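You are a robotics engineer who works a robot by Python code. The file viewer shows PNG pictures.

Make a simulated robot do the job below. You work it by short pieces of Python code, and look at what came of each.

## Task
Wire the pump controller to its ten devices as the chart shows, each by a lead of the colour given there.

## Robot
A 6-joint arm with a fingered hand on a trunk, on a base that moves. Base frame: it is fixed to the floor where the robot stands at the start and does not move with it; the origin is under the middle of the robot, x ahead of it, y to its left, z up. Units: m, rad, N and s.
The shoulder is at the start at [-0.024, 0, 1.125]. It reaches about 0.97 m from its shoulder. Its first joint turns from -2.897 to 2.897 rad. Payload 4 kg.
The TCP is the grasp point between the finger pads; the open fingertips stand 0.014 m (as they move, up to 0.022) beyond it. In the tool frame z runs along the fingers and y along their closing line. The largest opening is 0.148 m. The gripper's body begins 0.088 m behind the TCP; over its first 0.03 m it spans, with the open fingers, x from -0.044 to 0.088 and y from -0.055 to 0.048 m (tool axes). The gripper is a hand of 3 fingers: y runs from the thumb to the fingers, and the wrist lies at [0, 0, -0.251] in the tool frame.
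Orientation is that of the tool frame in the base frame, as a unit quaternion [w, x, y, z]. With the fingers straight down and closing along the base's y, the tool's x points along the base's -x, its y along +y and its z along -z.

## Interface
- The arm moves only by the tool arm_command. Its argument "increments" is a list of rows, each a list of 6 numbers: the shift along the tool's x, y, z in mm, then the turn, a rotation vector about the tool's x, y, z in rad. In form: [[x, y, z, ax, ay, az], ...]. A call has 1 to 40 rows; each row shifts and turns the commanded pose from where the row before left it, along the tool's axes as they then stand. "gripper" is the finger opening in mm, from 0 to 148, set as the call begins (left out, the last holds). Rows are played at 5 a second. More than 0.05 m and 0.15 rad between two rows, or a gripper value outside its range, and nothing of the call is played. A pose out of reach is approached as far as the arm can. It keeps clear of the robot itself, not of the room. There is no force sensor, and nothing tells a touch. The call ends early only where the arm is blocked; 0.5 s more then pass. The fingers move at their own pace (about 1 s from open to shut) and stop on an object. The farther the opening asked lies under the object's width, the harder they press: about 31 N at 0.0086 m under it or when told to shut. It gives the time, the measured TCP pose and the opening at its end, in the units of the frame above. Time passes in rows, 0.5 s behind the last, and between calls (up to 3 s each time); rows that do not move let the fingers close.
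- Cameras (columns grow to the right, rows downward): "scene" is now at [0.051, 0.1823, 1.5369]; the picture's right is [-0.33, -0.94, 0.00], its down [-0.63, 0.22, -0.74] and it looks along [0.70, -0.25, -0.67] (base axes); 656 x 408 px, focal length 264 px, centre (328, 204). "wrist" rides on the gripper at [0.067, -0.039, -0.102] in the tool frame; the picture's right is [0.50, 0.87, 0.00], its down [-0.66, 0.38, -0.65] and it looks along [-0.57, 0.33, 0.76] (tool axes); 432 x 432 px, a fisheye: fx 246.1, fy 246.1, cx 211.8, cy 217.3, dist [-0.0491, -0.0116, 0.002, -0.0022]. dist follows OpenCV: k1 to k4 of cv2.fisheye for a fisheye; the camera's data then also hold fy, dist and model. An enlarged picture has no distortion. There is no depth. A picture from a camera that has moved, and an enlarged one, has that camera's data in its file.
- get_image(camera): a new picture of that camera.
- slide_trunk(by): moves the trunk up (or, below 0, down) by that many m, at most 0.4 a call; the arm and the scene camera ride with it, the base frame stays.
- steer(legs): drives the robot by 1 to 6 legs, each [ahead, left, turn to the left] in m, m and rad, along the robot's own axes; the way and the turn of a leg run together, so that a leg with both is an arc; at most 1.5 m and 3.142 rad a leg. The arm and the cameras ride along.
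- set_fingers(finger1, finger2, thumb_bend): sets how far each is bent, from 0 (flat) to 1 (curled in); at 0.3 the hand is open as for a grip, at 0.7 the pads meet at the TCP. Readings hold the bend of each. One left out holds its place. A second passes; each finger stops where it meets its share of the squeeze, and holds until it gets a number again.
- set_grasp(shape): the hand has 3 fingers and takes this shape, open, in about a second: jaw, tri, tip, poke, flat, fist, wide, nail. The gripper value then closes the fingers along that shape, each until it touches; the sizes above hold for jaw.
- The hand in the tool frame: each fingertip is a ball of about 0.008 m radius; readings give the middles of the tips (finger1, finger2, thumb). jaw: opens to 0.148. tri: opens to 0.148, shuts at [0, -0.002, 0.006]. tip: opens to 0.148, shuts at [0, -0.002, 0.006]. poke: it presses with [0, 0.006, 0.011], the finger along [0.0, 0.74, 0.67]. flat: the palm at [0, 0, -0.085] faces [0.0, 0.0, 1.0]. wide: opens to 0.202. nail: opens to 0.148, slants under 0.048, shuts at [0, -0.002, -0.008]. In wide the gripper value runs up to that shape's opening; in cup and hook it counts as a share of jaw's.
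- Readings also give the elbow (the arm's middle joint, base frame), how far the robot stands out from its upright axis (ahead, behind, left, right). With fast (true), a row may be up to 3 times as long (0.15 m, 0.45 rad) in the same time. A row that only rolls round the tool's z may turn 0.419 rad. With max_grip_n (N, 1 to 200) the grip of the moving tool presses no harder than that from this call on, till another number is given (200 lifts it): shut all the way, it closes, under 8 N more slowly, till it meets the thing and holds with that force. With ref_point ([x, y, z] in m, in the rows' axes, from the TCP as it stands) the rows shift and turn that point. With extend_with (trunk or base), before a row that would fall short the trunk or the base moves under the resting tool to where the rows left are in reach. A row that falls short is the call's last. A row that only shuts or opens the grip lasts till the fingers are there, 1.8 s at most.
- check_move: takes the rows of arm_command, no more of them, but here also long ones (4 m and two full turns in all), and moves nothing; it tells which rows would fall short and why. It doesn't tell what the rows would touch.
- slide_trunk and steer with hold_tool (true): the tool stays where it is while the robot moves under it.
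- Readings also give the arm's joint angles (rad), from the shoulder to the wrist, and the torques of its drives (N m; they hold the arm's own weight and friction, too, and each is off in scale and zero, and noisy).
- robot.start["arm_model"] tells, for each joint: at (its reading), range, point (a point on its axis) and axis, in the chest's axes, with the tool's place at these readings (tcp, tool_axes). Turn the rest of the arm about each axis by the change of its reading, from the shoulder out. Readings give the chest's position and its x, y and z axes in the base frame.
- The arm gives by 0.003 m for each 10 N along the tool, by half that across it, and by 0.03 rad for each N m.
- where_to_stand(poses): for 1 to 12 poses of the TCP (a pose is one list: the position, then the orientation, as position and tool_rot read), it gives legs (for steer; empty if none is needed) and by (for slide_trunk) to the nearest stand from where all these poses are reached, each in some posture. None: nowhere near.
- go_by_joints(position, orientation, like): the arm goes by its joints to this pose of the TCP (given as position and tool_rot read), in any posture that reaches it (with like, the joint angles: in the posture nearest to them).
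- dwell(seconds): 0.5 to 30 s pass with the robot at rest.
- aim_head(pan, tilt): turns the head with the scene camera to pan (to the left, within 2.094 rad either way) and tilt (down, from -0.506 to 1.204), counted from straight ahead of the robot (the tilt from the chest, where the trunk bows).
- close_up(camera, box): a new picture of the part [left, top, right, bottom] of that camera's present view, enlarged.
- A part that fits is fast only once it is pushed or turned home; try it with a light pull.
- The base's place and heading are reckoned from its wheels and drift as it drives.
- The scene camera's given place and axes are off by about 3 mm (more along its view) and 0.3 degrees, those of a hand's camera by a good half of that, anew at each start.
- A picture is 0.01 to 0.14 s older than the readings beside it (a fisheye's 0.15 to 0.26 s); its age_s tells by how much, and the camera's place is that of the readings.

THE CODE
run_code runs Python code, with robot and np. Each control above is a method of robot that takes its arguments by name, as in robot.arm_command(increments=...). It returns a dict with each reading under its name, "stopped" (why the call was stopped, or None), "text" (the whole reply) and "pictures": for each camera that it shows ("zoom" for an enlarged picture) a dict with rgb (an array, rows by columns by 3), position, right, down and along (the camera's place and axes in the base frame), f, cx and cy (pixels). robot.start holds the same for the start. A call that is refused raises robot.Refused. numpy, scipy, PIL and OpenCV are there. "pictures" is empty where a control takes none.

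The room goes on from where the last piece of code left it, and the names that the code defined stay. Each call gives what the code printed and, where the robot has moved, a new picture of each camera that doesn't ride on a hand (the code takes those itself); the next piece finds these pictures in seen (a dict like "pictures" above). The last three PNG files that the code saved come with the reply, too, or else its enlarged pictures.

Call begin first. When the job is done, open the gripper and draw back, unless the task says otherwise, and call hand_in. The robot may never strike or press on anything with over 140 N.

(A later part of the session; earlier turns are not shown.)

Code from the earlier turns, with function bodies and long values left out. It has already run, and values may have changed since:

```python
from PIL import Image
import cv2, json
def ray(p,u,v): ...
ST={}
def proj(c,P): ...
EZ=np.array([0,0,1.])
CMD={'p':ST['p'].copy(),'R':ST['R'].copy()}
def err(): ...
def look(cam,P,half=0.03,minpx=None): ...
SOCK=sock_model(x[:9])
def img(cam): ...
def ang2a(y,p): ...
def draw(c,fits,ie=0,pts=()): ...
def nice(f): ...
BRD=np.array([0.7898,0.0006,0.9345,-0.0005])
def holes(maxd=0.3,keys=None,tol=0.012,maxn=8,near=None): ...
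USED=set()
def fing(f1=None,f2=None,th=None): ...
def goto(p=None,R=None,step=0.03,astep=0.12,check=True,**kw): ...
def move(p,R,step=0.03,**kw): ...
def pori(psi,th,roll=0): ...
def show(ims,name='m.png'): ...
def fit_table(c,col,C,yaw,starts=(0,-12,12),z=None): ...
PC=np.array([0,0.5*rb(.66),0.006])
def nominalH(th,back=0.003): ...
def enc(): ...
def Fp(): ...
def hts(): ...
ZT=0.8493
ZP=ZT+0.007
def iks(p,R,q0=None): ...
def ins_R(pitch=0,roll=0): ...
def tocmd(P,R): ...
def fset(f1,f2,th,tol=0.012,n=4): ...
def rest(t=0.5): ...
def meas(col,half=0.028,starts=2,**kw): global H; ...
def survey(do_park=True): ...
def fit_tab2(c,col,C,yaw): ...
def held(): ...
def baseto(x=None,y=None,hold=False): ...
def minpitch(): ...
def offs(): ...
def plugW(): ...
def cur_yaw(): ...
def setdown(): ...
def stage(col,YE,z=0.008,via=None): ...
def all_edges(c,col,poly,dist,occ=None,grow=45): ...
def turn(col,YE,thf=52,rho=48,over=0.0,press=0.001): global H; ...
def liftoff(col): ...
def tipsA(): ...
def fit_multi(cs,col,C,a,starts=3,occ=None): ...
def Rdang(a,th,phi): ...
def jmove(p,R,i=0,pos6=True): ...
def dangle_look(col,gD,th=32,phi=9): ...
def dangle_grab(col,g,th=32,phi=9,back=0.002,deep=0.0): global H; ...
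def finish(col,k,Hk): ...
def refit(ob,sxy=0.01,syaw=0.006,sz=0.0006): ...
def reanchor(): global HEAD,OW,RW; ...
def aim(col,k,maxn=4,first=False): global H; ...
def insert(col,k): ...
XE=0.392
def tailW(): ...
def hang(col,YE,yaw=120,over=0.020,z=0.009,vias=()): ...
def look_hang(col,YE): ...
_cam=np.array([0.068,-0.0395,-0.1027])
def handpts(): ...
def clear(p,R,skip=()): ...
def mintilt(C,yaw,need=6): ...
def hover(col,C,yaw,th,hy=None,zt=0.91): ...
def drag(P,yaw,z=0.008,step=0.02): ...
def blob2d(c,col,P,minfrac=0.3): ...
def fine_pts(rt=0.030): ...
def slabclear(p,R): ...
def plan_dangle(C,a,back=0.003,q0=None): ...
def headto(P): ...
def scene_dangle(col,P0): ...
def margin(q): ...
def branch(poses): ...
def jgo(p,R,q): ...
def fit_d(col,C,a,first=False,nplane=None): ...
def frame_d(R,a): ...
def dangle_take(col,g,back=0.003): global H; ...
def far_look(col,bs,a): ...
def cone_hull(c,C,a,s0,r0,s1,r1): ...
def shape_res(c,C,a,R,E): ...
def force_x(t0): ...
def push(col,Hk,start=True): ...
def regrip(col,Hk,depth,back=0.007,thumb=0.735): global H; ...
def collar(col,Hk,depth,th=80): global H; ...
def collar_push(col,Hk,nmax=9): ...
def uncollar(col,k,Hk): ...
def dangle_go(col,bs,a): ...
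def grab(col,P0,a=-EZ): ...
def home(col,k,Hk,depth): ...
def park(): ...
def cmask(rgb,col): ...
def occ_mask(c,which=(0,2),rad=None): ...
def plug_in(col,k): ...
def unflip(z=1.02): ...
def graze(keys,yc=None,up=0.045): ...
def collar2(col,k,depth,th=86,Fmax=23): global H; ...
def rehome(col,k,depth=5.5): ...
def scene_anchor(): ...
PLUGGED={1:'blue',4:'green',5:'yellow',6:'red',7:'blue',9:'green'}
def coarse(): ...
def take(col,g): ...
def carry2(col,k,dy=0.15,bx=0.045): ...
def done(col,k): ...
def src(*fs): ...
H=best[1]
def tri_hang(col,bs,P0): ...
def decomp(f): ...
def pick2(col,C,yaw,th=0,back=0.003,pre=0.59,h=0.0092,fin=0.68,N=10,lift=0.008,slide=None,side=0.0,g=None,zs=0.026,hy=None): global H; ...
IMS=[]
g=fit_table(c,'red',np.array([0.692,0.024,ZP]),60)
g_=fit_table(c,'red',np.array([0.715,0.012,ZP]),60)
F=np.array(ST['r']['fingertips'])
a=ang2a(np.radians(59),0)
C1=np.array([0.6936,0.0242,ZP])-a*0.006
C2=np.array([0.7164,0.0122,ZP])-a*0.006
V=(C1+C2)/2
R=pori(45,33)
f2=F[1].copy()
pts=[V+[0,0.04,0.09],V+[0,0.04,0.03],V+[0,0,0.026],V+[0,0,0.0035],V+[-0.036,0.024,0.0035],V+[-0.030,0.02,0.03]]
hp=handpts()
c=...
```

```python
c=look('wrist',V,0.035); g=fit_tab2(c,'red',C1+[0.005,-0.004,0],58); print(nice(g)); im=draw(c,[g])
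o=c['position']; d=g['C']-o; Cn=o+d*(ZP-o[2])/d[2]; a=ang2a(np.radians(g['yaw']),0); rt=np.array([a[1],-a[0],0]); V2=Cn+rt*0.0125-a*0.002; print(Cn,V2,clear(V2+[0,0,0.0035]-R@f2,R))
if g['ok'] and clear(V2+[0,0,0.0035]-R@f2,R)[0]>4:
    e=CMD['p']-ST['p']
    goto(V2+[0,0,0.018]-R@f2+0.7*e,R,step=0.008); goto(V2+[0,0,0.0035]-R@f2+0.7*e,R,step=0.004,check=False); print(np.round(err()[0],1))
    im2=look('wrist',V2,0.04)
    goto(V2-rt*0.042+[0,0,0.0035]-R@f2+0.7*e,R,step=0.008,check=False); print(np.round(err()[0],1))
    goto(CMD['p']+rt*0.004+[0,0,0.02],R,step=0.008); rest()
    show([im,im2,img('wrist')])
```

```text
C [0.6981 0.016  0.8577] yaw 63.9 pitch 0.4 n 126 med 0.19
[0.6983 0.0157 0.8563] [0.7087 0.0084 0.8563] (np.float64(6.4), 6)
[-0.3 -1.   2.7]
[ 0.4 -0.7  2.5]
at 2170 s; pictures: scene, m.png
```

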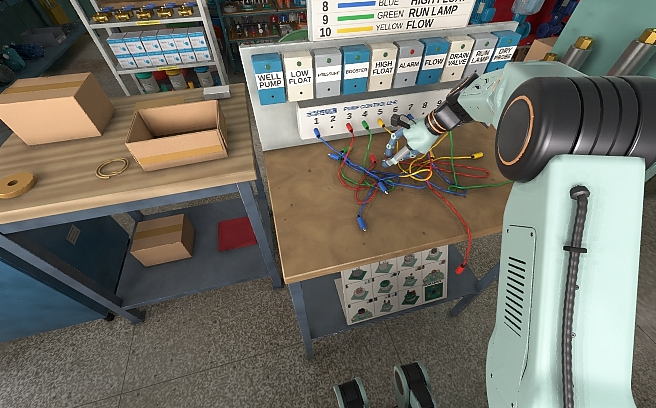

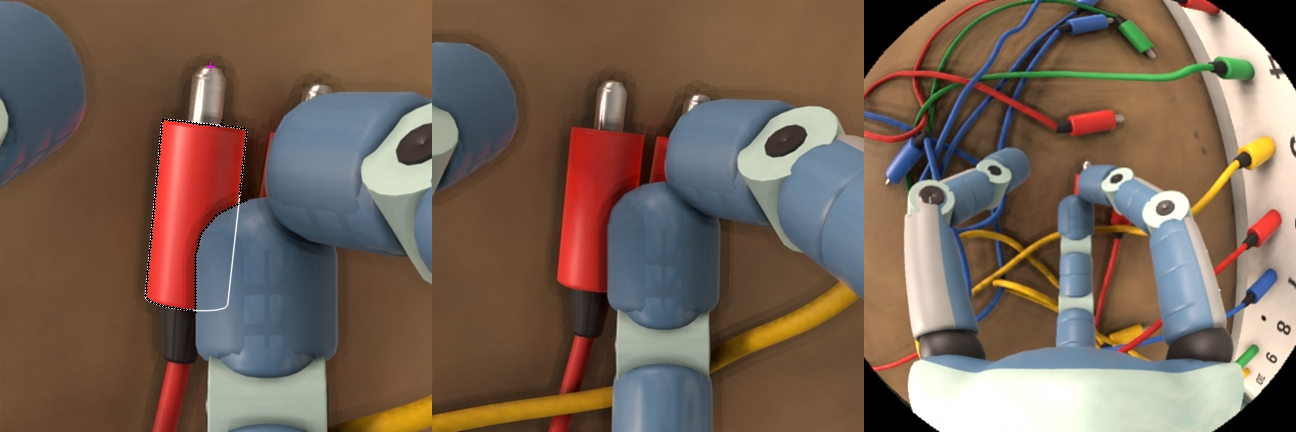

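```python
goto(CMD['p']+[-0.005,0.02,0.01],R,step=0.01); goto(CMD['p']+[-0.015,0.0,0.05],R); R=pori(60,10); move([0.655,0.03,0.965],R); rest()
show([img('wrist'),look('wrist',[0.685,0.02,ZP],0.06)])
```

```text
at 2177 s; pictures: scene, m.png
```

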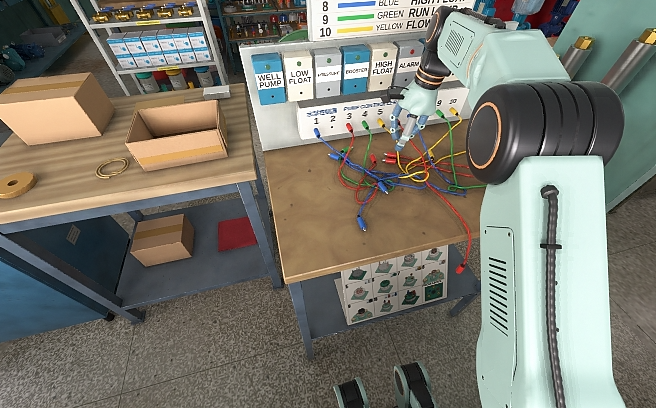

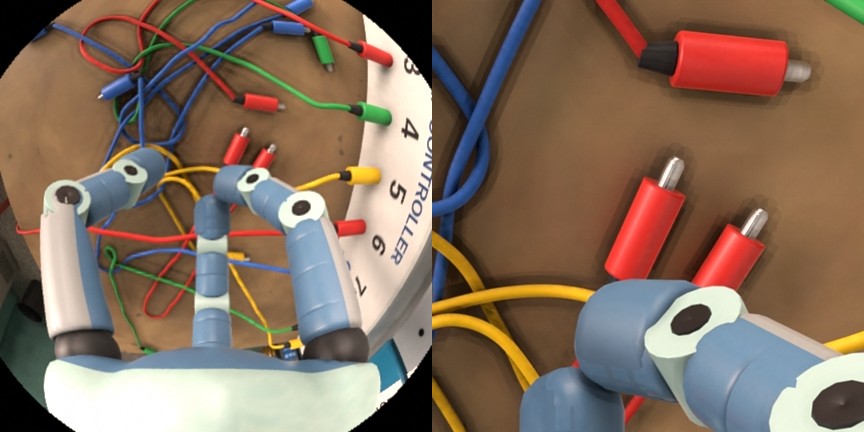

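```python
goto([0.655,0.012,0.965]); rest()
c=look('wrist',[0.685,0.025,ZP],0.035); g=fit_table(c,'red',np.array([0.688,0.024,ZP]),65); print(nice(g)); show([draw(c,[g]),img('wrist')])
fing(None,None,0.59)
for hy in (g['yaw'],g['yaw']+15,g['yaw']+180):
  for th in (0,5,10,15,20):
    R=pori(hy,th)
    print(round(hy),th,[clear(g['C']+[0,0,z]-R@PC,R) for z in (0,0.013,0.026,0.05,0.08)],len(iks(g['C']-R@PC,R)))
```

```text
C [0.688  0.0242 0.8563] yaw 66.1 pitch -1.5 n 192 med 0.07
66 0 [(np.float64(-1.7), 5), (np.float64(4.5), 5), (np.float64(0.6), 5), (np.float64(10.3), 5), (np.float64(17.0), 5)] 1
66 5 [(np.float64(3.5), 5), (np.float64(1.5), 5), (np.float64(-1.6), 5), (np.float64(11.4), 5), (np.float64(18.7), 5)] 1
66 10 [(np.float64(6.9), 6), (np.float64(-1.1), 5), (np.float64(-2.1), 5), (np.float64(11.7), 5), (np.float64(20.4), 5)] 1
66 15 [(np.float64(5.2), 5), (np.float64(-1.9), 5), (np.float64(-1.0), 5), (np.float64(12.4), 5), (np.float64(22.1), 5)] 1
66 20 [(np.float64(4.9), 5), (np.float64(-0.6), 5), (np.float64(1.6), 5), (np.float64(13.3), 5), (np.float64(23.9), 5)] 1
81 0 [(np.float64(-2.8), 5), (np.float64(3.5), 5), (np.float64(8.3), 4), (np.float64(16.0), 4), (np.float64(22.1), 5)] 1
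81 5 [(np.float64(0.4), 5), (np.float64(6.3), 5), (np.float64(11.8), 5), (np.float64(16.5), 5), (np.float64(22.9), 5)] 1
81 10 [(np.float64(2.8), 6), (np.float64(8.3), 6), (np.float64(9.1), 5), (np.float64(16.0), 5), (np.float64(23.8), 5)] 1
81 15 [(np.float64(0.8), 6), (np.float64(6.0), 6), (np.float64(7.2), 5), (np.float64(15.7), 5), (np.float64(24.7), 5)] 2
81 20 [(np.float64(-0.2), 6), (np.float64(4.4), 5), (np.float64(6.2), 5), (np.float64(15.6), 5), (np.float64(25.1), 6)] 2
246 0 [(np.float64(13.4), 5), (np.float64(5.4), 6), (np.float64(0.8), 6), (np.float64(10.4), 6), (np.float64(16.9), 6)] 1
246 5 [(np.float64(9.8), 5), (np.float64(8.2), 6), (np.float64(4.0), 6), (np.float64(12.1), 6), (np.float64(17.5), 6)] 1
246 10 [(np.float64(7.0), 5), (np.float64(8.2), 5), (np.float64(3.7), 5), (np.float64(11.3), 5), (np.float64(16.7), 5)] 1
246 15 [(np.float64(5.1), 5), (np.float64(5.4), 5), (np.float64(-0.3), 5), (np.float64(8.2), 5), (np.float64(15.1), 5)] 1
246 20 [(np.float64(2.3), 4), (np.float64(3.5), 5), (np.float64(-4.0), 5), (np.float64(4.5), 5), (np.float64(13.5), 5)] 2
at 2179 s; pictures: scene, m.png
```

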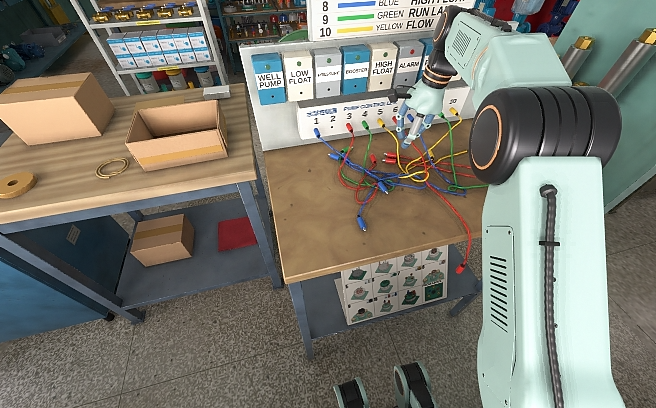

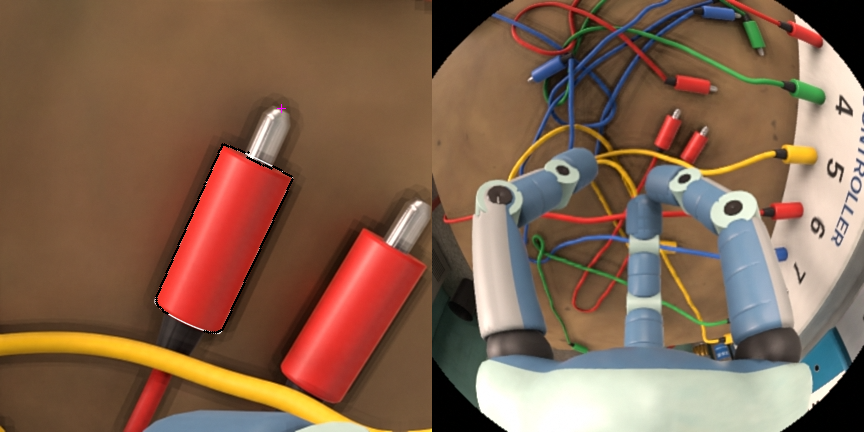

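```python
def pick2(col,C,yaw,th=0,back=0.003,pre=0.59,h=0.0092,fin=0.68,N=10,lift=0.008,slide=None,side=0.0,g=None,zs=0.026,dy=0):
    global H
    fset(0.705,0.705,0.55,tol=0.016,n=3)
    if g is None: g,c=hover(col,C,yaw,th)
    fing(None,None,pre)
    R=pori(g['yaw']+dy,th); a=ang2a(np.radians(g['yaw']),0); lat=R[:,1]; h=h+0.0012*th/20
    up=(R@(PC-np.array([-0.007,0.004,0.006])))[2]
    Pp=np.r_[g['C'][:2],ZP]-a*back+lat*(0.002+side)
    if slide is not None:
        s=np.r_[slide,0]; p=Pp+s+[0,0,zs]-R@PC; print(' slide clear',clear(p,R),clear(p+[0,0,0.03],R),clear(p+[0,0,0.06],R))
        if CMD['p'][2]<p[2]+0.055: goto([CMD['p'][0],CMD['p'][1],p[2]+0.06])
        move(p+[0,0,0.06],R); goto(p,R,step=0.015)
    goto(Pp+[0,0,zs]-R@PC,R,max_grip_n=N,step=0.012); goto(Pp+[0,0,0.016 if side else 0.012]-R@PC,R,step=0.008); rest()
    c=look('wrist',g['C'],0.03); g2=fit_tab2(c,col,g['C'],g['yaw']); IMS.append(draw(c,[g2]))
    if not g2['ok'] or np.linalg.norm(g2['C']-g['C'])>0.008: print('  down fit bad',nice(g2)); g2=g
    o=c['position']; d=g2['C']-o; C=o+d*(ZP-o[2])/d[2]
    tgt=C-a*back+lat*0.001; tgt[2]=ZT+h+up+0.0005
    dp=tgt-R@PC-ST['p']; e=CMD['p']-ST['p']; pf=CMD['p']+dp-0.3*e
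    if side:
        goto(pf+lat*side,R,check=False,step=0.004); goto(pf-lat*0.001,R,check=False,step=0.004)
    else: goto(pf,R,check=False,step=0.005)
    print(' down err',np.round(err()[0],1))
    fing(None,None,0.635); h1=hts(); fing(None,None,fin); F=np.array(ST['r']['fingertips'])
    if F[2,1]<-0.0205: goto(CMD['p']+[0,0,0.001],check=False); fing(None,None,fin)
    h2=hts()
    if lift: goto(CMD['p']+[0,0,lift],step=0.003)
    H=nominalH(th,back); H=(H[0]+[0,0.003,0.001],H[1]); g3,c=meas(col); print('pick',g3['ok'],'z %.1f'%((g3['C'][2]-ZP)*1e3),enc(),h1,h2)
    IMS.append(draw(c,[g3])); return held()
IMS=[]
R=pori(76,8)
for s in ([0,0],[-0.008,0.012],[-0.012,0.015]): print(s,[clear(g['C']+np.r_[s,z]-R@PC,R)[0] for z in (0,0.013,0.026,0.05)])
ok=pick2('red',None,None,th=8,g=g,dy=10,slide=[-0.010,0.014],back=0.002); print(ok); IMS.append(img('wrist')); show(IMS)
```

```text
[0, 0] [np.float64(4.1), np.float64(7.1), np.float64(5.7), np.float64(14.3)]
[-0.008, 0.012] [np.float64(7.9), np.float64(13.1), np.float64(12.8), np.float64(22.8)]
[-0.012, 0.015] [np.float64(11.2), np.float64(15.4), np.float64(14.4), np.float64(24.1)]
 slide clear (np.float64(13.6), 4) (np.float64(25.9), 5) (np.float64(35.2), 5)
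 down err [-0.5 -1.8  0.9]
pick True z 5.4 th_rel 7.2 beta 4.3 th(-4.1 -12.1 4.9) f2(-9.3 11.8 5.1) f1(5.6 10.6 6.5) [11.6 11.7 12.8] [12.6 12.8 14.2]
True
at 2192 s; pictures: scene, m.png
```

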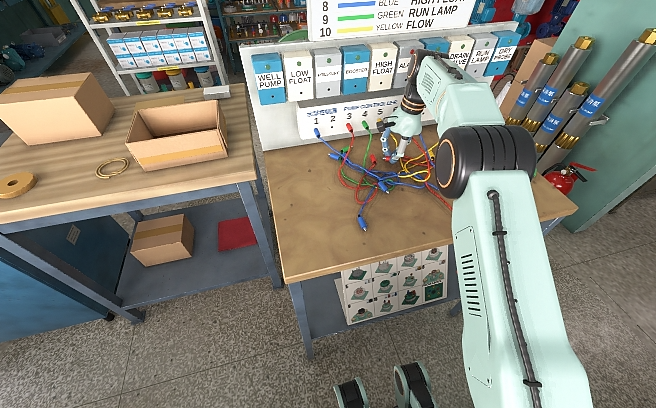

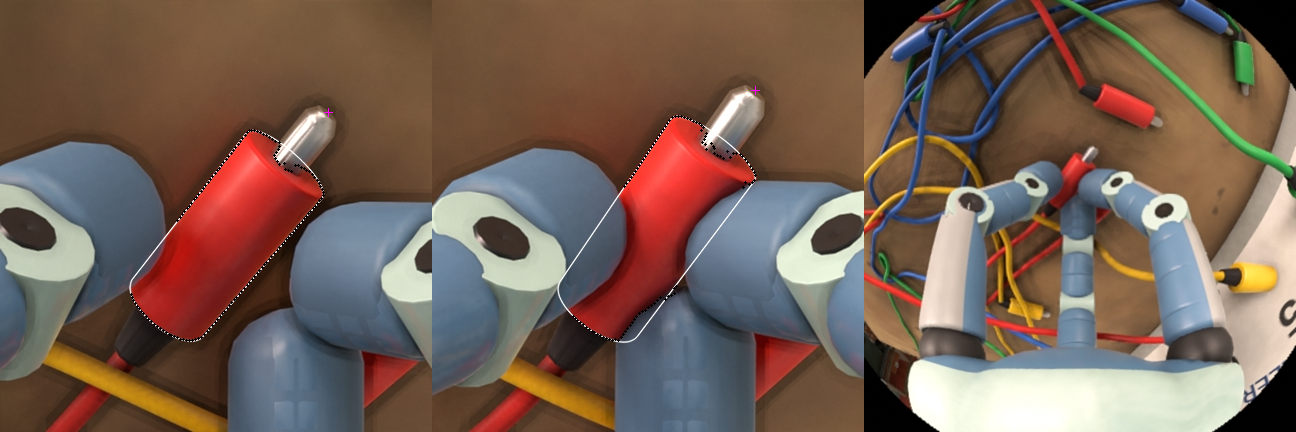

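```python
IMS=[]
def reseat(col,th=0,back=0.003):
    global H
    setdown(); fing(None,None,0.60); C,yaw=plugW(); goto(CMD['p']+ST['R'][:,1]*0.001+[0,0,0.012],check=False,step=0.006); rest()
    c=look('wrist',np.r_[C[:2],ZP],0.03); g=fit_tab2(c,col,np.r_[C[:2],ZP],yaw); print(nice(g))
    if not g['ok']: IMS.append(draw(c,[g])); return False
    return pick2(col,None,None,th=th,g=g,back=back,zs=0.014)
drag([0.668,0.045],95,0.005); print(held(),np.round(plugW()[0],3))
ok=reseat('red',0); print(ok); IMS.append(img('wrist')); show(IMS)
```

```text
True [0.67  0.043 0.861]
C [0.6646 0.0439 0.8579] yaw 81.8 pitch 0.5 n 68 med 0.25
 down err [ 0.9 -1.6 -0.9]
pick True z 5.1 th_rel 7.6 beta 2.0 th(-3.9 -12.6 4.3) f2(-10.3 10.4 5.0) f1(2.9 11.8 6.6) [ 9.4 10.2 10.1] [10.9 12.5 11.4]
True
at 2206 s; pictures: scene, m.png
```

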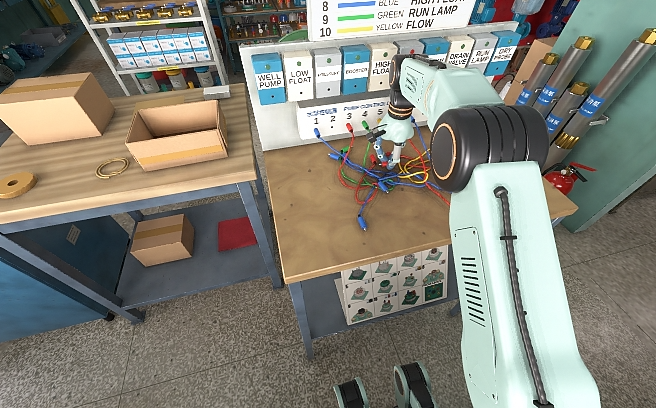

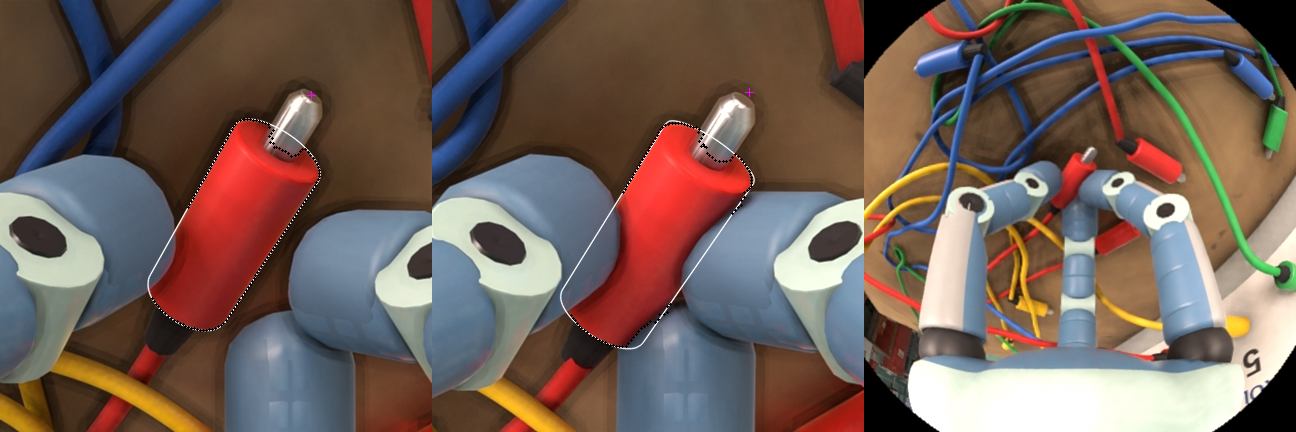

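```python
IMS=[]
for v in [(0.662,0.052,90,0.035),(0.62,0.062,110,0.045),(0.56,0.062,135,0.042),(0.50,0.07,150,0.025)]:
    drag(v[:2],v[2],v[3]); print(v,held())
    IMS.append(img('wrist'))
    if not held(): break
show(IMS)
```

```text
(0.662, 0.052, 90, 0.035) True
(0.62, 0.062, 110, 0.045) True
(0.56, 0.062, 135, 0.042) True
(0.5, 0.07, 150, 0.025) True
at 2211 s; pictures: scene, m.png
```

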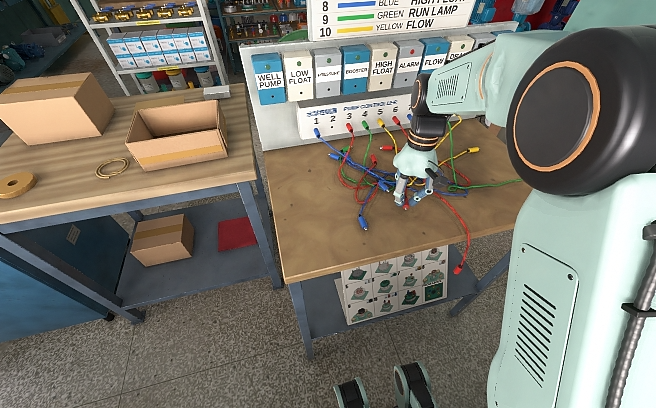

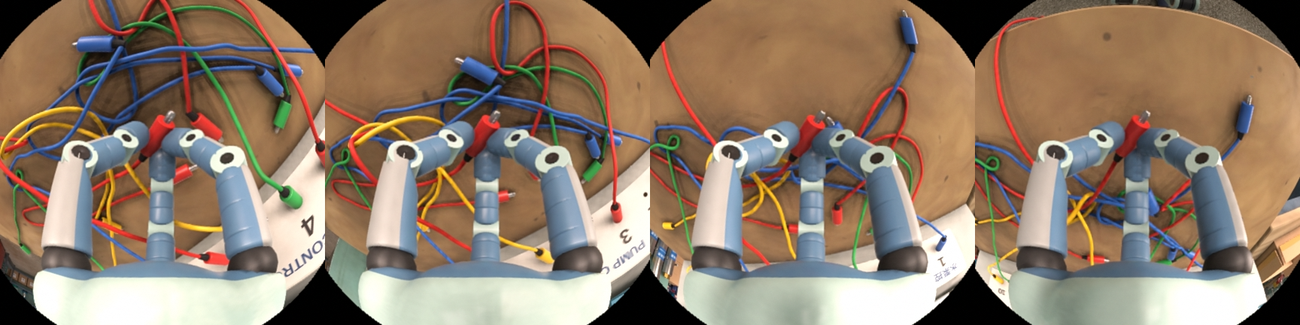

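```python
IMS=[]
baseto(-0.01,0.2,hold=True)
ok=hang('red',0.10,165,over=0.026,z=0.012); print(ok)
baseto(-0.08,0.27,hold=True); goto(CMD['p']+[0,0,0.06])
P0=np.array([XE-0.04,0.10,0.82]); headto(P0); bs=scene_dangle('red',P0); C,v,nv=tri_hang('red',bs,P0)
IMS.append(img('wrist')); show(IMS)
```

```text
hang True True th_rel 6.5 beta 4.4 th(-4.6 -11.6 3.2) f2(-11.6 14.0 4.1) f1(3.3 12.5 5.3) [0.3656 0.0973 0.8597]
True
 tri_hang [0.364 0.096 0.827] miss 2.7 [-0.65  0.17 -0.74] 0.43
at 2229 s; pictures: scene, m.png
```

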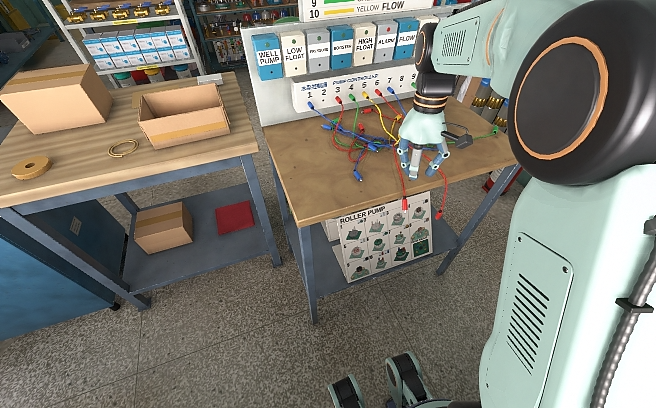

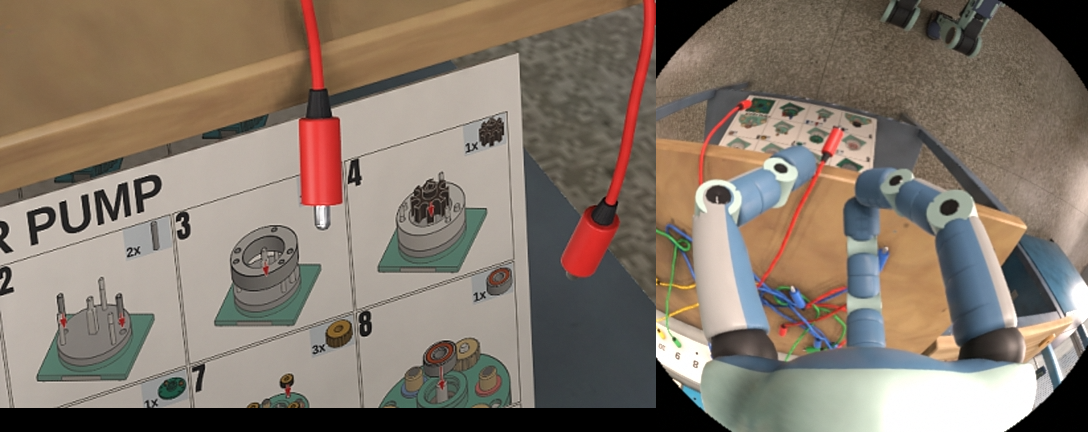

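```python
IMS=[]
bs['P']=C.copy(); g=dangle_go('red',bs,v)
if g is not None and g['ok']:
    ok=take('red',g); print(ok,np.round(offs(),1))
show(IMS)
```

```text
plan 37 16 5.8 margin 0.36 [ 0.64  0.32  0.    1.64 -2.5  -1.21  0.47]
 tri [0.3636 0.0956 0.8241] miss 2.7 [-0.66  0.17 -0.73]
 fit True [0.365  0.0951 0.8254] [-0.69  0.17 -0.71] 151/166 standoff 27.0
 plan 34 16 4.1
 fit True [0.364  0.0931 0.8269] [-0.65  0.2  -0.73] 146/175 standoff 28.0
 in True th_rel 33.5 beta -0.6 th(-3.2 -16.1 2.0) f2(-8.4 14.4 -1.8) f1(2.8 15.8 5.3) [-1.8 -1.7  0.6]
 closed True th_rel 39.0 beta 4.0 th(-2.1 -12.1 -1.0) f2(-8.7 11.4 -4.9) f1(3.8 10.7 4.4)
True [ 4.4 -4.9 -1. ]
at 2245 s; pictures: scene, m.png
```

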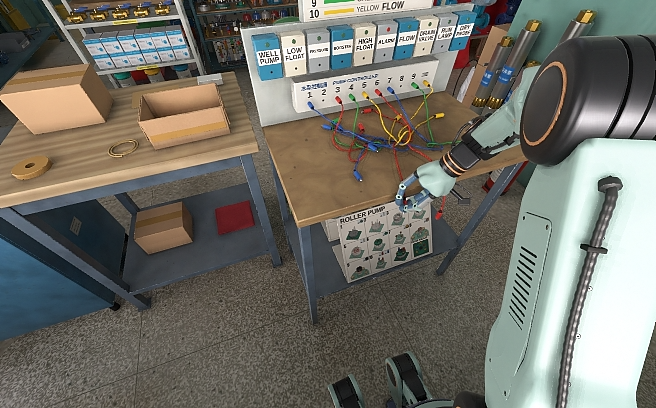

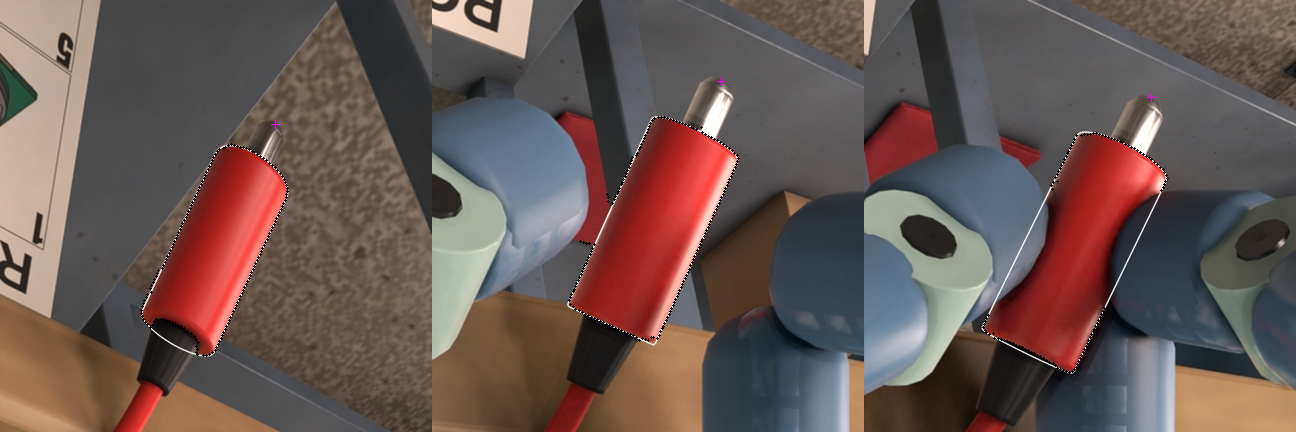

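```python
IMS=[]
carry2('red',2); IMS.append(img('wrist')); show(IMS)
```

```text
carry True th_rel 42.4 beta 3.5 th(-2.0 -12.4 -0.6) f2(-8.6 10.2 -5.0) f1(3.6 10.3 5.8)
coarse drift [1.1 2.9]
carry True th_rel 42.8 beta 3.9 th(-2.0 -12.4 -0.7) f2(-8.5 10.3 -5.2) f1(3.6 10.3 5.7)
[0.26 0.36 0.   1.54 0.72 0.38 0.7 ] (np.float64(-3.8), 1)
at 2263 s; pictures: scene, m.png
```

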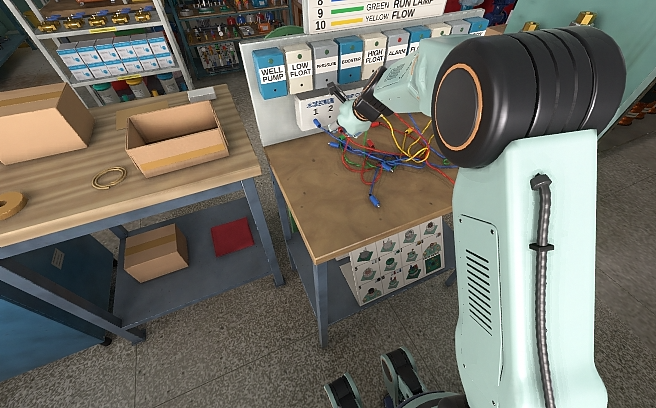

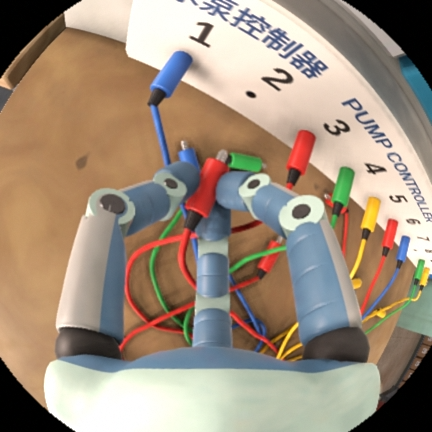

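```python
decomp(ins_R); decomp(clear); decomp(handpts); decomp(holes)
n=ang2a(BRD[3],0); S=SOCK[2]
for roll in (-24,-16,-8,0,8,16,24):
    print(roll,[ (pt,[clear(tocmd(S+n*d,ins_R(pt,roll)),ins_R(pt,roll)) for d in (0.004,0.009)]) for pt in (minpitch(),)])
```

```text
20: 
21: ang2a BRD 3 [] np radians pitch ()1 ()2 =>n H 1 [] =>a PV a, a PV <@> <*> <-> =>v, v np linalg norm v ()1 </=> =>v 
22: np cross n EZ ()2 =>vw, vw np linalg norm vw ()1 </=> =>vw Rot from_rotvec n np radians roll ()1 <*> ()1 as_matrix ()0 vw <@> =>vw 
23: np c_ n, vw np cross n, vw ()2 [] np c_ a, v np cross a, v ()2 [] T <@> return_value

1: 
2: p HP R T <@> <+> =>Q np maximum 0 0.905 Q None None 2 [] <-> ()2 =>dz np maximum 0 0.7905 Q None None 0 [] <-> ()2 =>dx min np hypot dx, dz ()2 HRAD <-> min ()0 0.826 Q None None 0 [] <-> HRAD <-> min ()0 ()2 =>g 'panel' =>who 
3: USED =>k 
4: k, skip pop_jump_if_false 
5: SOCK k [] =>S np clip Q None None 0 [] S 0 [] 0.042 <-> S 0 [] ()3 =>x np linalg norm Q np c_ x np full len x ()1 S 1 [] ()2 np full len x ()1 S 2 [] ()2 [] <-> 1 ('axis',) ()2 HRAD <-> 0.007 <-> min ()0 =>d 
6: d, g <bool(<)> pop_jump_if_true d, k =>who, g 
3: 
7: round g 1000.0 <*> 1 ()2 who return_value

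2: 
3: _cam np array build_list (0.002, -0.001, -0.003) ()1 <+> 0.024 build_list =>pts 
4: (-0.095, -0.12, -0.15, -0.2) =>z, pts append np array 0 0 z build_list ()1 z -0.14 <bool(>)> pop_jump_if_false 0.052 0.045 ()1 
5: enumerate ((0.008, 0.05), (0.008, 0.05), (0.036, 0.066)) ()1 =>k =>r0, rk 
6: pts RAD k [] r0 <*> EZ 0.006 <*> <+> 0.009 RAD k [] r0 0.02 <+> <*> EZ 0.014 <*> <-> 0.012 RAD k [] rk <*> EZ 0.045 <*> <-> 0.013 build_list <+=> =>pts 
5: 
7: np array pts p r build_list =>p, r p =>r =>p ()1 np array pts p r build_list =>p, r r =>r =>p ()1 return_value 
None: 
7: =>r =>p 
None: 
7: =>r =>p

1: 
2: img 'wrist' ()1 =>c, c ST 'cam_wrist' => ST 'r' [] 'time_s' [] ST 'camt_wrist' => build_list =>out 
3: list keys pop_jump_if_true SOCK keys ()0 ()1 =>ks 
4: near pop_jump_if_none ks sort near <code object <lambda> at 0x7f54fed8c150, file "<string>", line 4> ('key',) ()1 
5: ks =>k 
6: SOCK k [] =>P, P c 'position' [] <-> =>v np linalg norm v ()1 =>d 
7: k USED pop_jump_if_true d, maxd <bool(>)> pop_jump_if_true v, c 'along' [] <@> d </> 0.66 <bool(<)> pop_jump_if_true v 0 [] d </> 0.2 <bool(<)> pop_jump_if_false 
8: proj c, P ()2 0 [] =>uv 
9: uv 1 [] 335 <bool(>)> pop_jump_if_true uv min ()0 20 <bool(<)> pop_jump_if_true uv max ()0 412 <bool(>)> pop_jump_if_false 
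10: look 'wrist' P 0.022 ()3 =>z find_hole z, P tol ()3 =>h 
11: h pop_jump_if_false out append k ray z, h 1 [] h 2 [] ()3 <+> z <+> ()1 
12: len out ()1 maxn <bool(>=)> pop_jump_if_true 
13: out return_value 
5: 
13: out return_value
-24 [(0.5, [(np.float64(-11.2), 1), (np.float64(-11.2), 1)])]
-16 [(0.5, [(np.float64(-15.3), 1), (np.float64(-15.3), 1)])]
-8 [(0.5, [(np.float64(-10.6), 1), (np.float64(-10.6), 1)])]
0 [(0.5, [(np.float64(-3.8), 1), (np.float64(-3.8), 1)])]
8 [(0.5, [(np.float64(3.0), 1), (np.float64(2.5), 'panel')])]
16 [(0.5, [(np.float64(5.6), 1), (np.float64(2.5), 'panel')])]
24 [(0.5, [(np.float64(7.5), 'panel'), (np.float64(2.5), 'panel')])]
at 2263 s; pictures: none, as the robot has not moved
```

```python
_insR0=ins_R; ROLL=0
def ins_R(pitch=0,roll=None): return _insR0(pitch,ROLL if roll is None else roll)
def bestroll(k,rolls=(0,6,-6,12,-12,18,-18,24,-24)):
    n=ang2a(BRD[3],0); S=SOCK[k]; out=[]
    for r in rolls:
        R=_insR0(minpitch(),r); c=min(clear(tocmd(S+n*d,R),R)[0] for d in (-0.03,-0.02,-0.01,0,0.005)); out.append((min(c,5)-0.02*abs(r),r,c))
    return max(out)[1:]
print(bestroll(2)); ROLL=14
R=ins_R(minpitch()); goto(tocmd(SOCK[2]-n*0.04,R),R); print(np.round(ST['q'],2))
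IMS=[]
ok,Hk=plug_in('red',2); print(ok); show(IMS)
```

```text
(18, np.float64(6.4))
[0.34 0.41 0.   1.5  1.04 0.58 0.52]
aim True 109/116 [2] [ 0.8  2.3  0.1 -0.1] res 0.0 tip [-41.3  -1.1   0.1] ang [ 0.8 -0. ] th 43.8
aim True 108/117 [2] [ 1.4 -0.4  0.1 -0.2] res 0.1 tip [-9.1 -1.1 -0.8] ang [-0.1 -0.2] th 44.1
  push True tip [ 0.2 -0.7  0.9] ang [-0.1 -0. ] F 1.3 ex -0.1 slip 0.3 gap 21.8
  push True tip [0.4 0.7 1.3] ang [ 0.  -0.3] F 2.3 ex -2.4 slip 0.4 gap 22.5
  push True tip [3.7 1.6 1.5] ang [ 0.4 -0.9] F 6.2 ex -1.2 slip 0.7 gap 18.3
  push True tip [ 3.7 -0.   0.6] ang [-0.6 -2. ] F 7.9 ex -3.2 slip 1.2 gap 17.8
  push True tip [ 4.6 -0.3  0.1] ang [-0.5 -1.5] F 10.1 ex -4.6 slip 1.3 gap 17.8
  push True tip [ 8.3  0.8 -0. ] ang [-0.6 -1.4] F 9.7 ex -3.2 slip 1.6 gap 13.9
  push True tip [ 8.7 -0.1 -0.4] ang [-0.7 -1.2] F 13.5 ex -4.7 slip 2.2 gap 12.9
  push True tip [10.6  0.5  0.8] ang [-0.5 -0.7] F 14.4 ex -4.3 slip 3.1 gap 11.5
('in', np.float64(10.623547991625452))
final True 194 [8.7 0.7 0. ] [ 1. -0. -0.]
True
at 2276 s; pictures: scene, m.png
```

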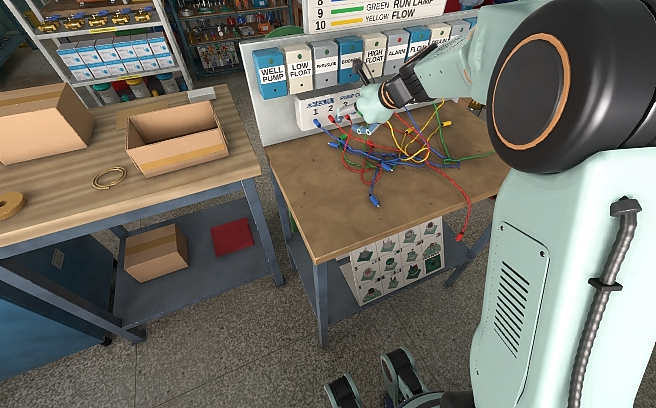

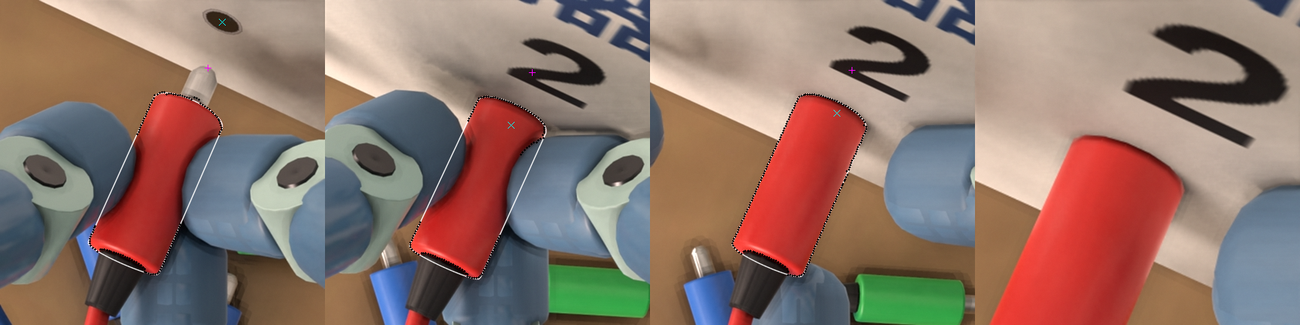

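```python
IMS=[]; ROLL=0
PLUGGED[2]='red'; USED.add(2); unflip(); IMS=graze([2,1,3]); show(IMS,'g.png'); baseto(0.05,0.15); coarse(); b=survey()
```

```text
(np.float64(9.8), 'panel')
coarse drift [-1.2  2.1]
red [0.809 0.007] 106 1975
red [0.714 0.075] -7 1537
red [ 0.658 -0.076] -8 1193
blue [0.755 0.188] 28 1505
blue [0.639 0.048] 64 858
blue [0.604 0.088] 177 1969
blue [ 0.592 -0.018] 31 671
blue [0.49  0.186] -180 1232
green [ 0.548 -0.361] -52 1066
yellow [ 0.731 -0.091] 138 974
yellow [ 0.715 -0.233] -77 1841
yellow [ 0.62  -0.041] 107 784
at 2288 s; pictures: scene, g.png, o.png
```

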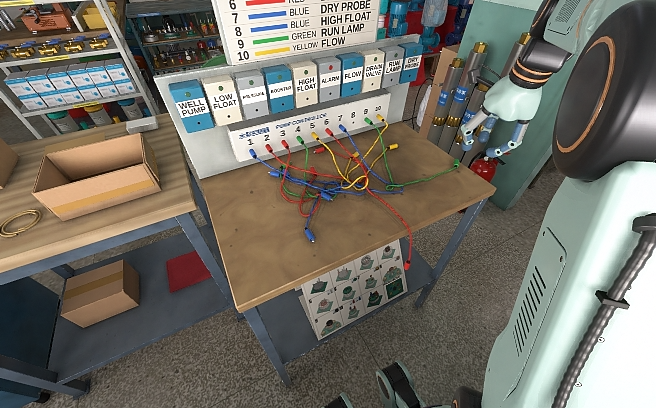

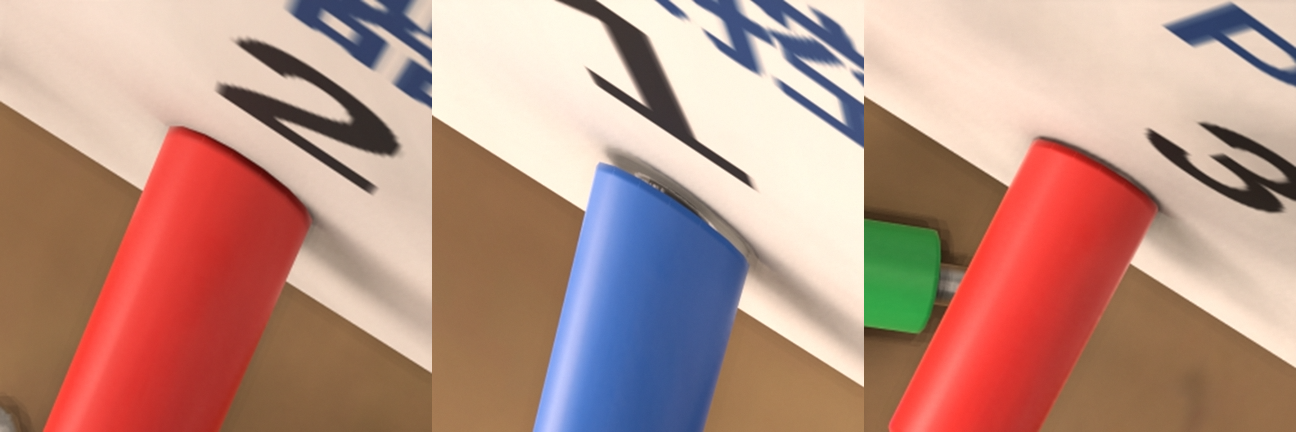

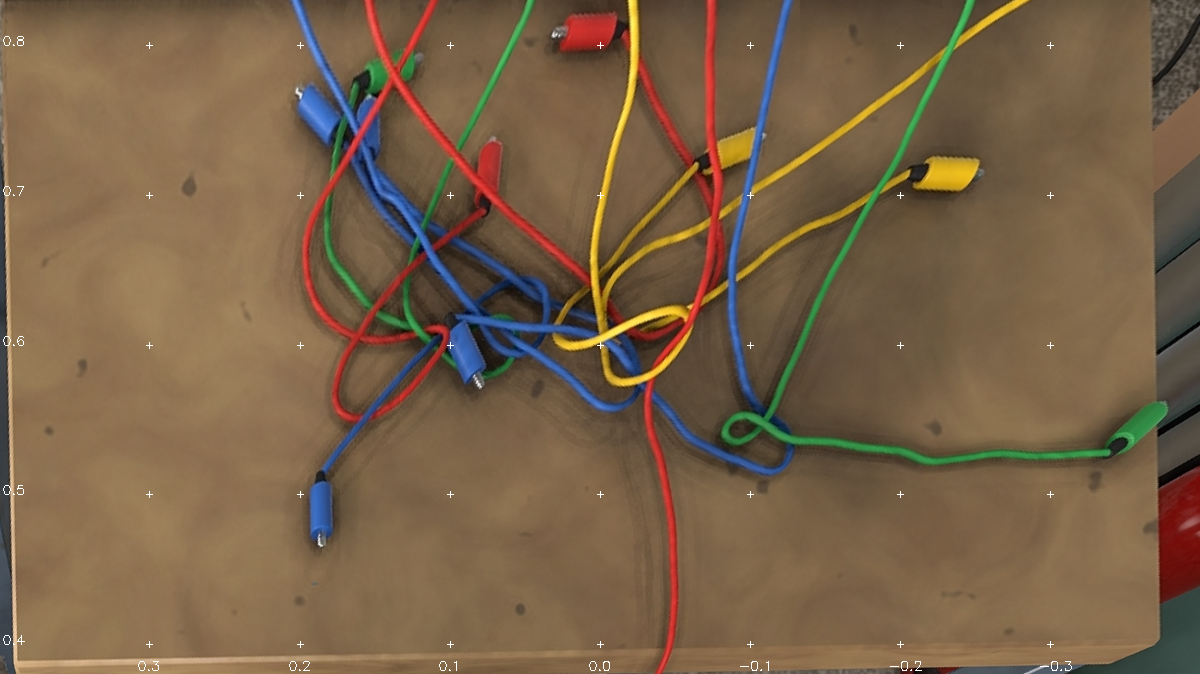

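```python
def topview(P,half,yaw=90,d=0.17,th=20):
    R=pori(yaw,th); v=R@np.array([-0.20,0.11,0.97]); v/=np.linalg.norm(v)
    p=np.array(P)-v*d-R@_cam
    if p[2]<0.93: p=p-v*(0.93-p[2])/abs(v[2])
    print(np.round(p,3),np.round(v,2),clear(p,R)); move([p[0],p[1],max(p[2],1.0)],R); goto(p,R); rest(); return look('wrist',P,half)
def mosaic(P,half,n=2):
    c=img('wrist'); uv=proj(c,P)[0]; h=half/np.linalg.norm(np.array(P)-c['position'])*c['f']
    return [look('wrist',np.array(P)+[dx,dy,0],half/n*1.1) for dx in np.linspace(half/2,-half/2,n) for dy in np.linspace(half/2,-half/2,n)]
def orthoW(x0,x1,y0,y1,z=0.856,ppm=4000,cam='wrist',name='w.png',tile=0.07):
    # top-down rectified mosaic from enlarged pictures
    Hh,Ww=int((x1-x0)*ppm),int((y1-y0)*ppm); X=x1-np.arange(Hh)/ppm; Y=y1-np.arange(Ww)/ppm; out=np.zeros((Hh,Ww,3),np.uint8); t=int(tile*ppm)
    for i in range(0,Hh,t):
        for j in range(0,Ww,t):
            xx,yy=np.meshgrid(X[i:i+t],Y[j:j+t],indexing='ij'); P=np.c_[xx.ravel(),yy.ravel(),np.full(xx.size,z)]
            try: c=look(cam,P.mean(0),tile*0.78)
            except Exception as e: continue
            uv=proj(c,P).astype(np.float32).reshape(*xx.shape,2); out[i:i+t,j:j+t]=cv2.remap(c['rgb'],uv[...,0],uv[...,1],cv2.INTER_LINEAR)
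    for x in np.arange(np.ceil(x0*20)/20,x1,0.05):
        for y in np.arange(np.ceil(y0*20)/20,y1,0.05):
            u,v=int((y1-y)*ppm),int((x1-x)*ppm); cv2.drawMarker(out,(u,v),(255,255,255),cv2.MARKER_CROSS,7)
        cv2.putText(out,'%.2f'%x,(2,int((x1-x)*ppm)),0,0.45,(255,255,255))
    for y in np.arange(np.ceil(y0*20)/20,y1,0.05): cv2.putText(out,'%.2f'%y,(int((y1-y)*ppm)-15,Hh-4),0,0.45,(255,255,255))
    Image.fromarray(out).save(name); return out
import cv2
R=pori(0,50); p=np.array([0.63,0.05,1.13])-R@_cam; print(np.round(p,3),clear(p,R),iks(p,R), R@np.array([-0.57,0.33,0.76]))
move(p,R); rest(); show([img('wrist')])
```

```text
[0.665 0.011 1.012] (np.float64(93.4), 5) [array([0.3314, 0.1401, 0.    , 1.7507, 1.0013, 0.3469, 0.4382]), array([ 0.3312,  0.1402,  0.    ,  1.7502, -2.1415, -0.3472, -2.7021])] [ 0.2158 -0.33   -0.9252]
at 2291 s; pictures: scene, m.png
```

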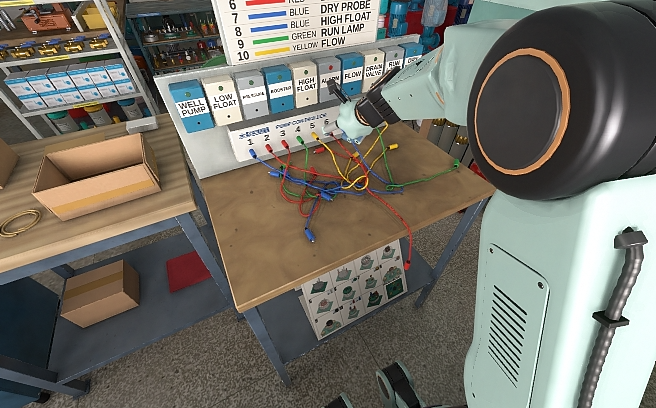

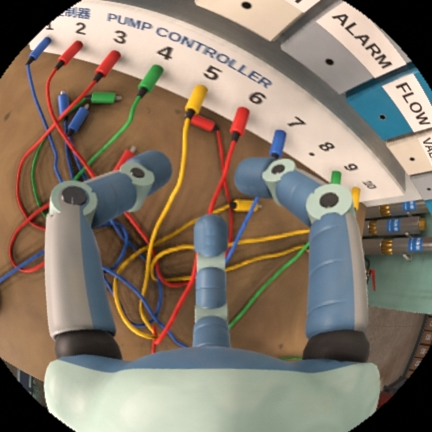

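```python
R=pori(0,8); move([0.53,0.0,0.985],R); rest()
orthoW(0.53,0.80,-0.13,0.23,ppm=3500); 
```

```text
at 2294 s; pictures: scene, w.png
```

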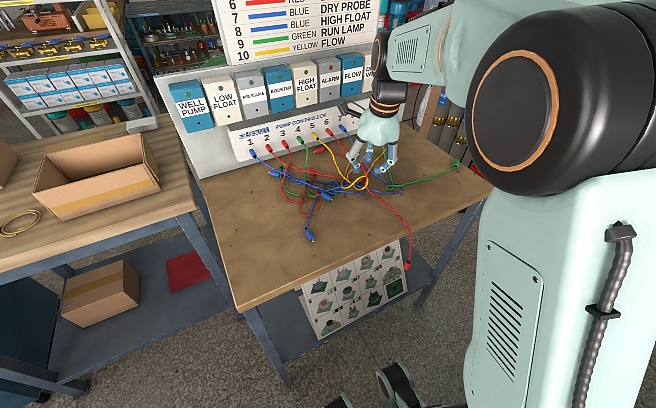

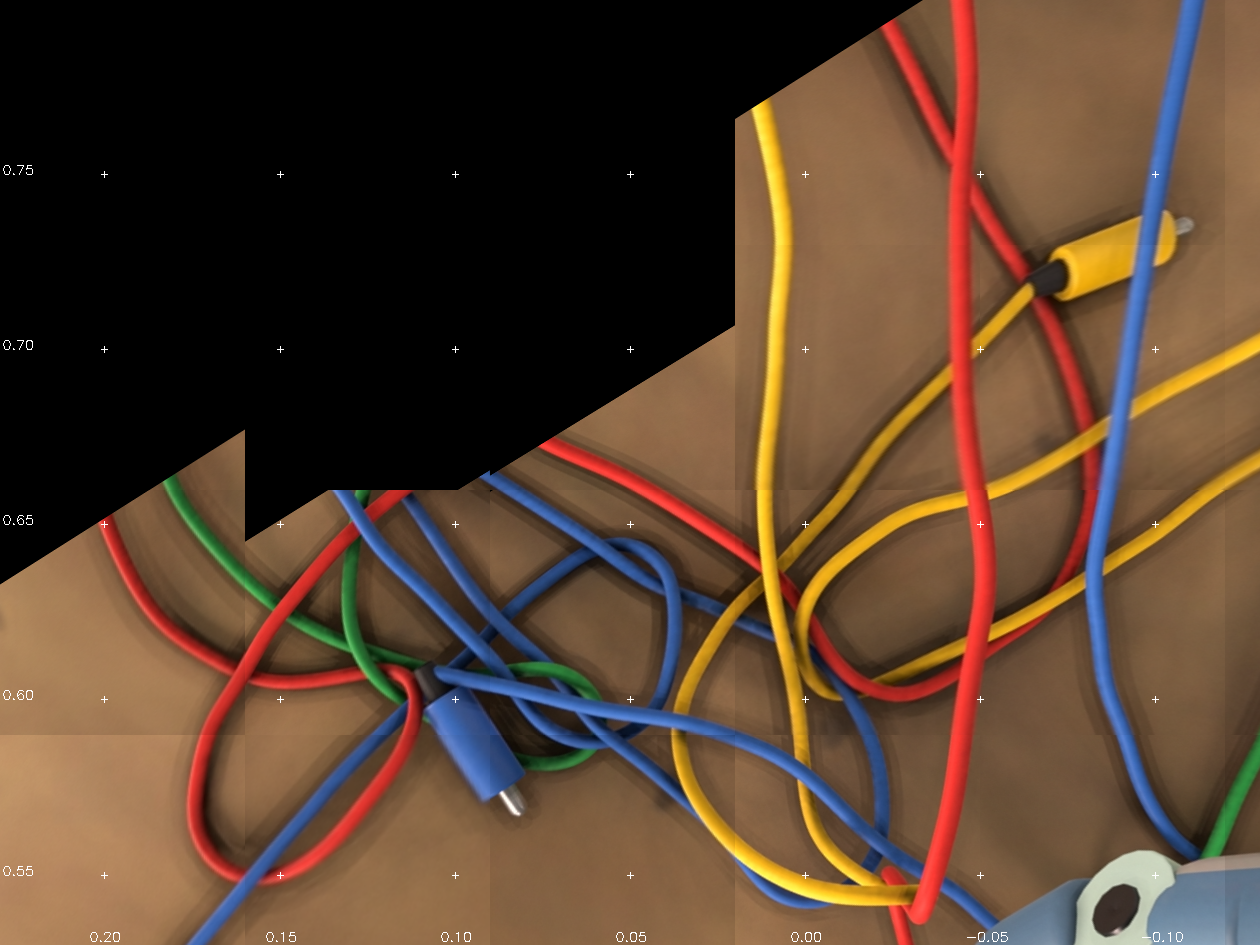

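```python
def cordline(c,col,P,rad=0.012):
    # centre line of a cord near P in an enlarged picture: gives point ray, plane normal, width in rad
    m=cmask(c['rgb'],col).astype(np.uint8); uv=proj(c,P)[0]; d=np.linalg.norm(P-c['position']); r=rad/d*c['f']
    dt=cv2.distanceTransform(m,cv2.DIST_L2,5); rid=(dt>=cv2.dilate(dt,np.ones((5,5)))-0.8)&(dt>0.0012/d*c['f'])
    vv,uu=np.nonzero(rid)
    if len(uu)<5: return None
    i=np.argmin((uu-uv[0])**2+(vv-uv[1])**2); s=(uu-uu[i])**2+(vv-vv[i])**2<(0.6*r)**2
    if np.hypot(uu[i]-uv[0],vv[i]-uv[1])>r*1.3: return None
    Q=np.c_[uu[s],vv[s]].astype(float); mu=Q.mean(0); e=np.linalg.svd(Q-mu)[2][0]; w=np.median(dt[vv[s],uu[s]])*2
    mu=mu+e*((uv-mu)@e)
    o,d0=ray(c,*mu)[:2]; d1=ray(c,*(mu+e*20))[1]; nn=np.cross(d0,d1); nn/=np.linalg.norm(nn)
    return dict(o=o,d=d0,n=nn,w=w/c['f'],uv=mu,e=e)
def cord_at(col,P,rad=0.012,z=None):
    P=np.array(P,float); c=look('wrist',P,0.03); L=cordline(c,col,P,rad)
    if L is None: IMS.append(c); return None
    z=P[2] if z is None else z; Q=L['o']+L['d']*(z-L['o'][2])/L['d'][2]; t=np.cross(L['n'],EZ); t/=np.linalg.norm(t)
    im=c['rgb'].copy(); cv2.line(im,tuple((L['uv']-L['e']*40).astype(int)),tuple((L['uv']+L['e']*40).astype(int)),(255,255,255),1); IMS.append(im)
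    L.update(P=Q,t=t,dia=L['w']*np.linalg.norm(Q-L['o'])); print(' cord',np.round(Q,4),'yaw %.0f dia %.2f'%(np.degrees(np.arctan2(t[1],t[0])),L['dia']*1e3)); return L
IMS=[]
fset(0.65,0.65,0.60,tol=0.016,n=3); print(np.round(ST['r']['fingertips'],4))
P=np.array([0.522,-0.24,ZT+0.002]); R=pori(-90+180,0)
R=pori(90,0); move(P+[0,0,0.10],R); goto(P+[0,-0.015,0.045],R); rest(); L=cord_at('green',P); IMS.append(img('wrist')); show(IMS)
```

```text
[[ 0.0149  0.0092  0.0063]
 [-0.0151  0.0091  0.0061]
 [-0.0007 -0.0268  0.0061]]
 cord [ 0.5237 -0.2399  0.8513] yaw 97 dia 4.16
at 2300 s; pictures: scene, m.png
```

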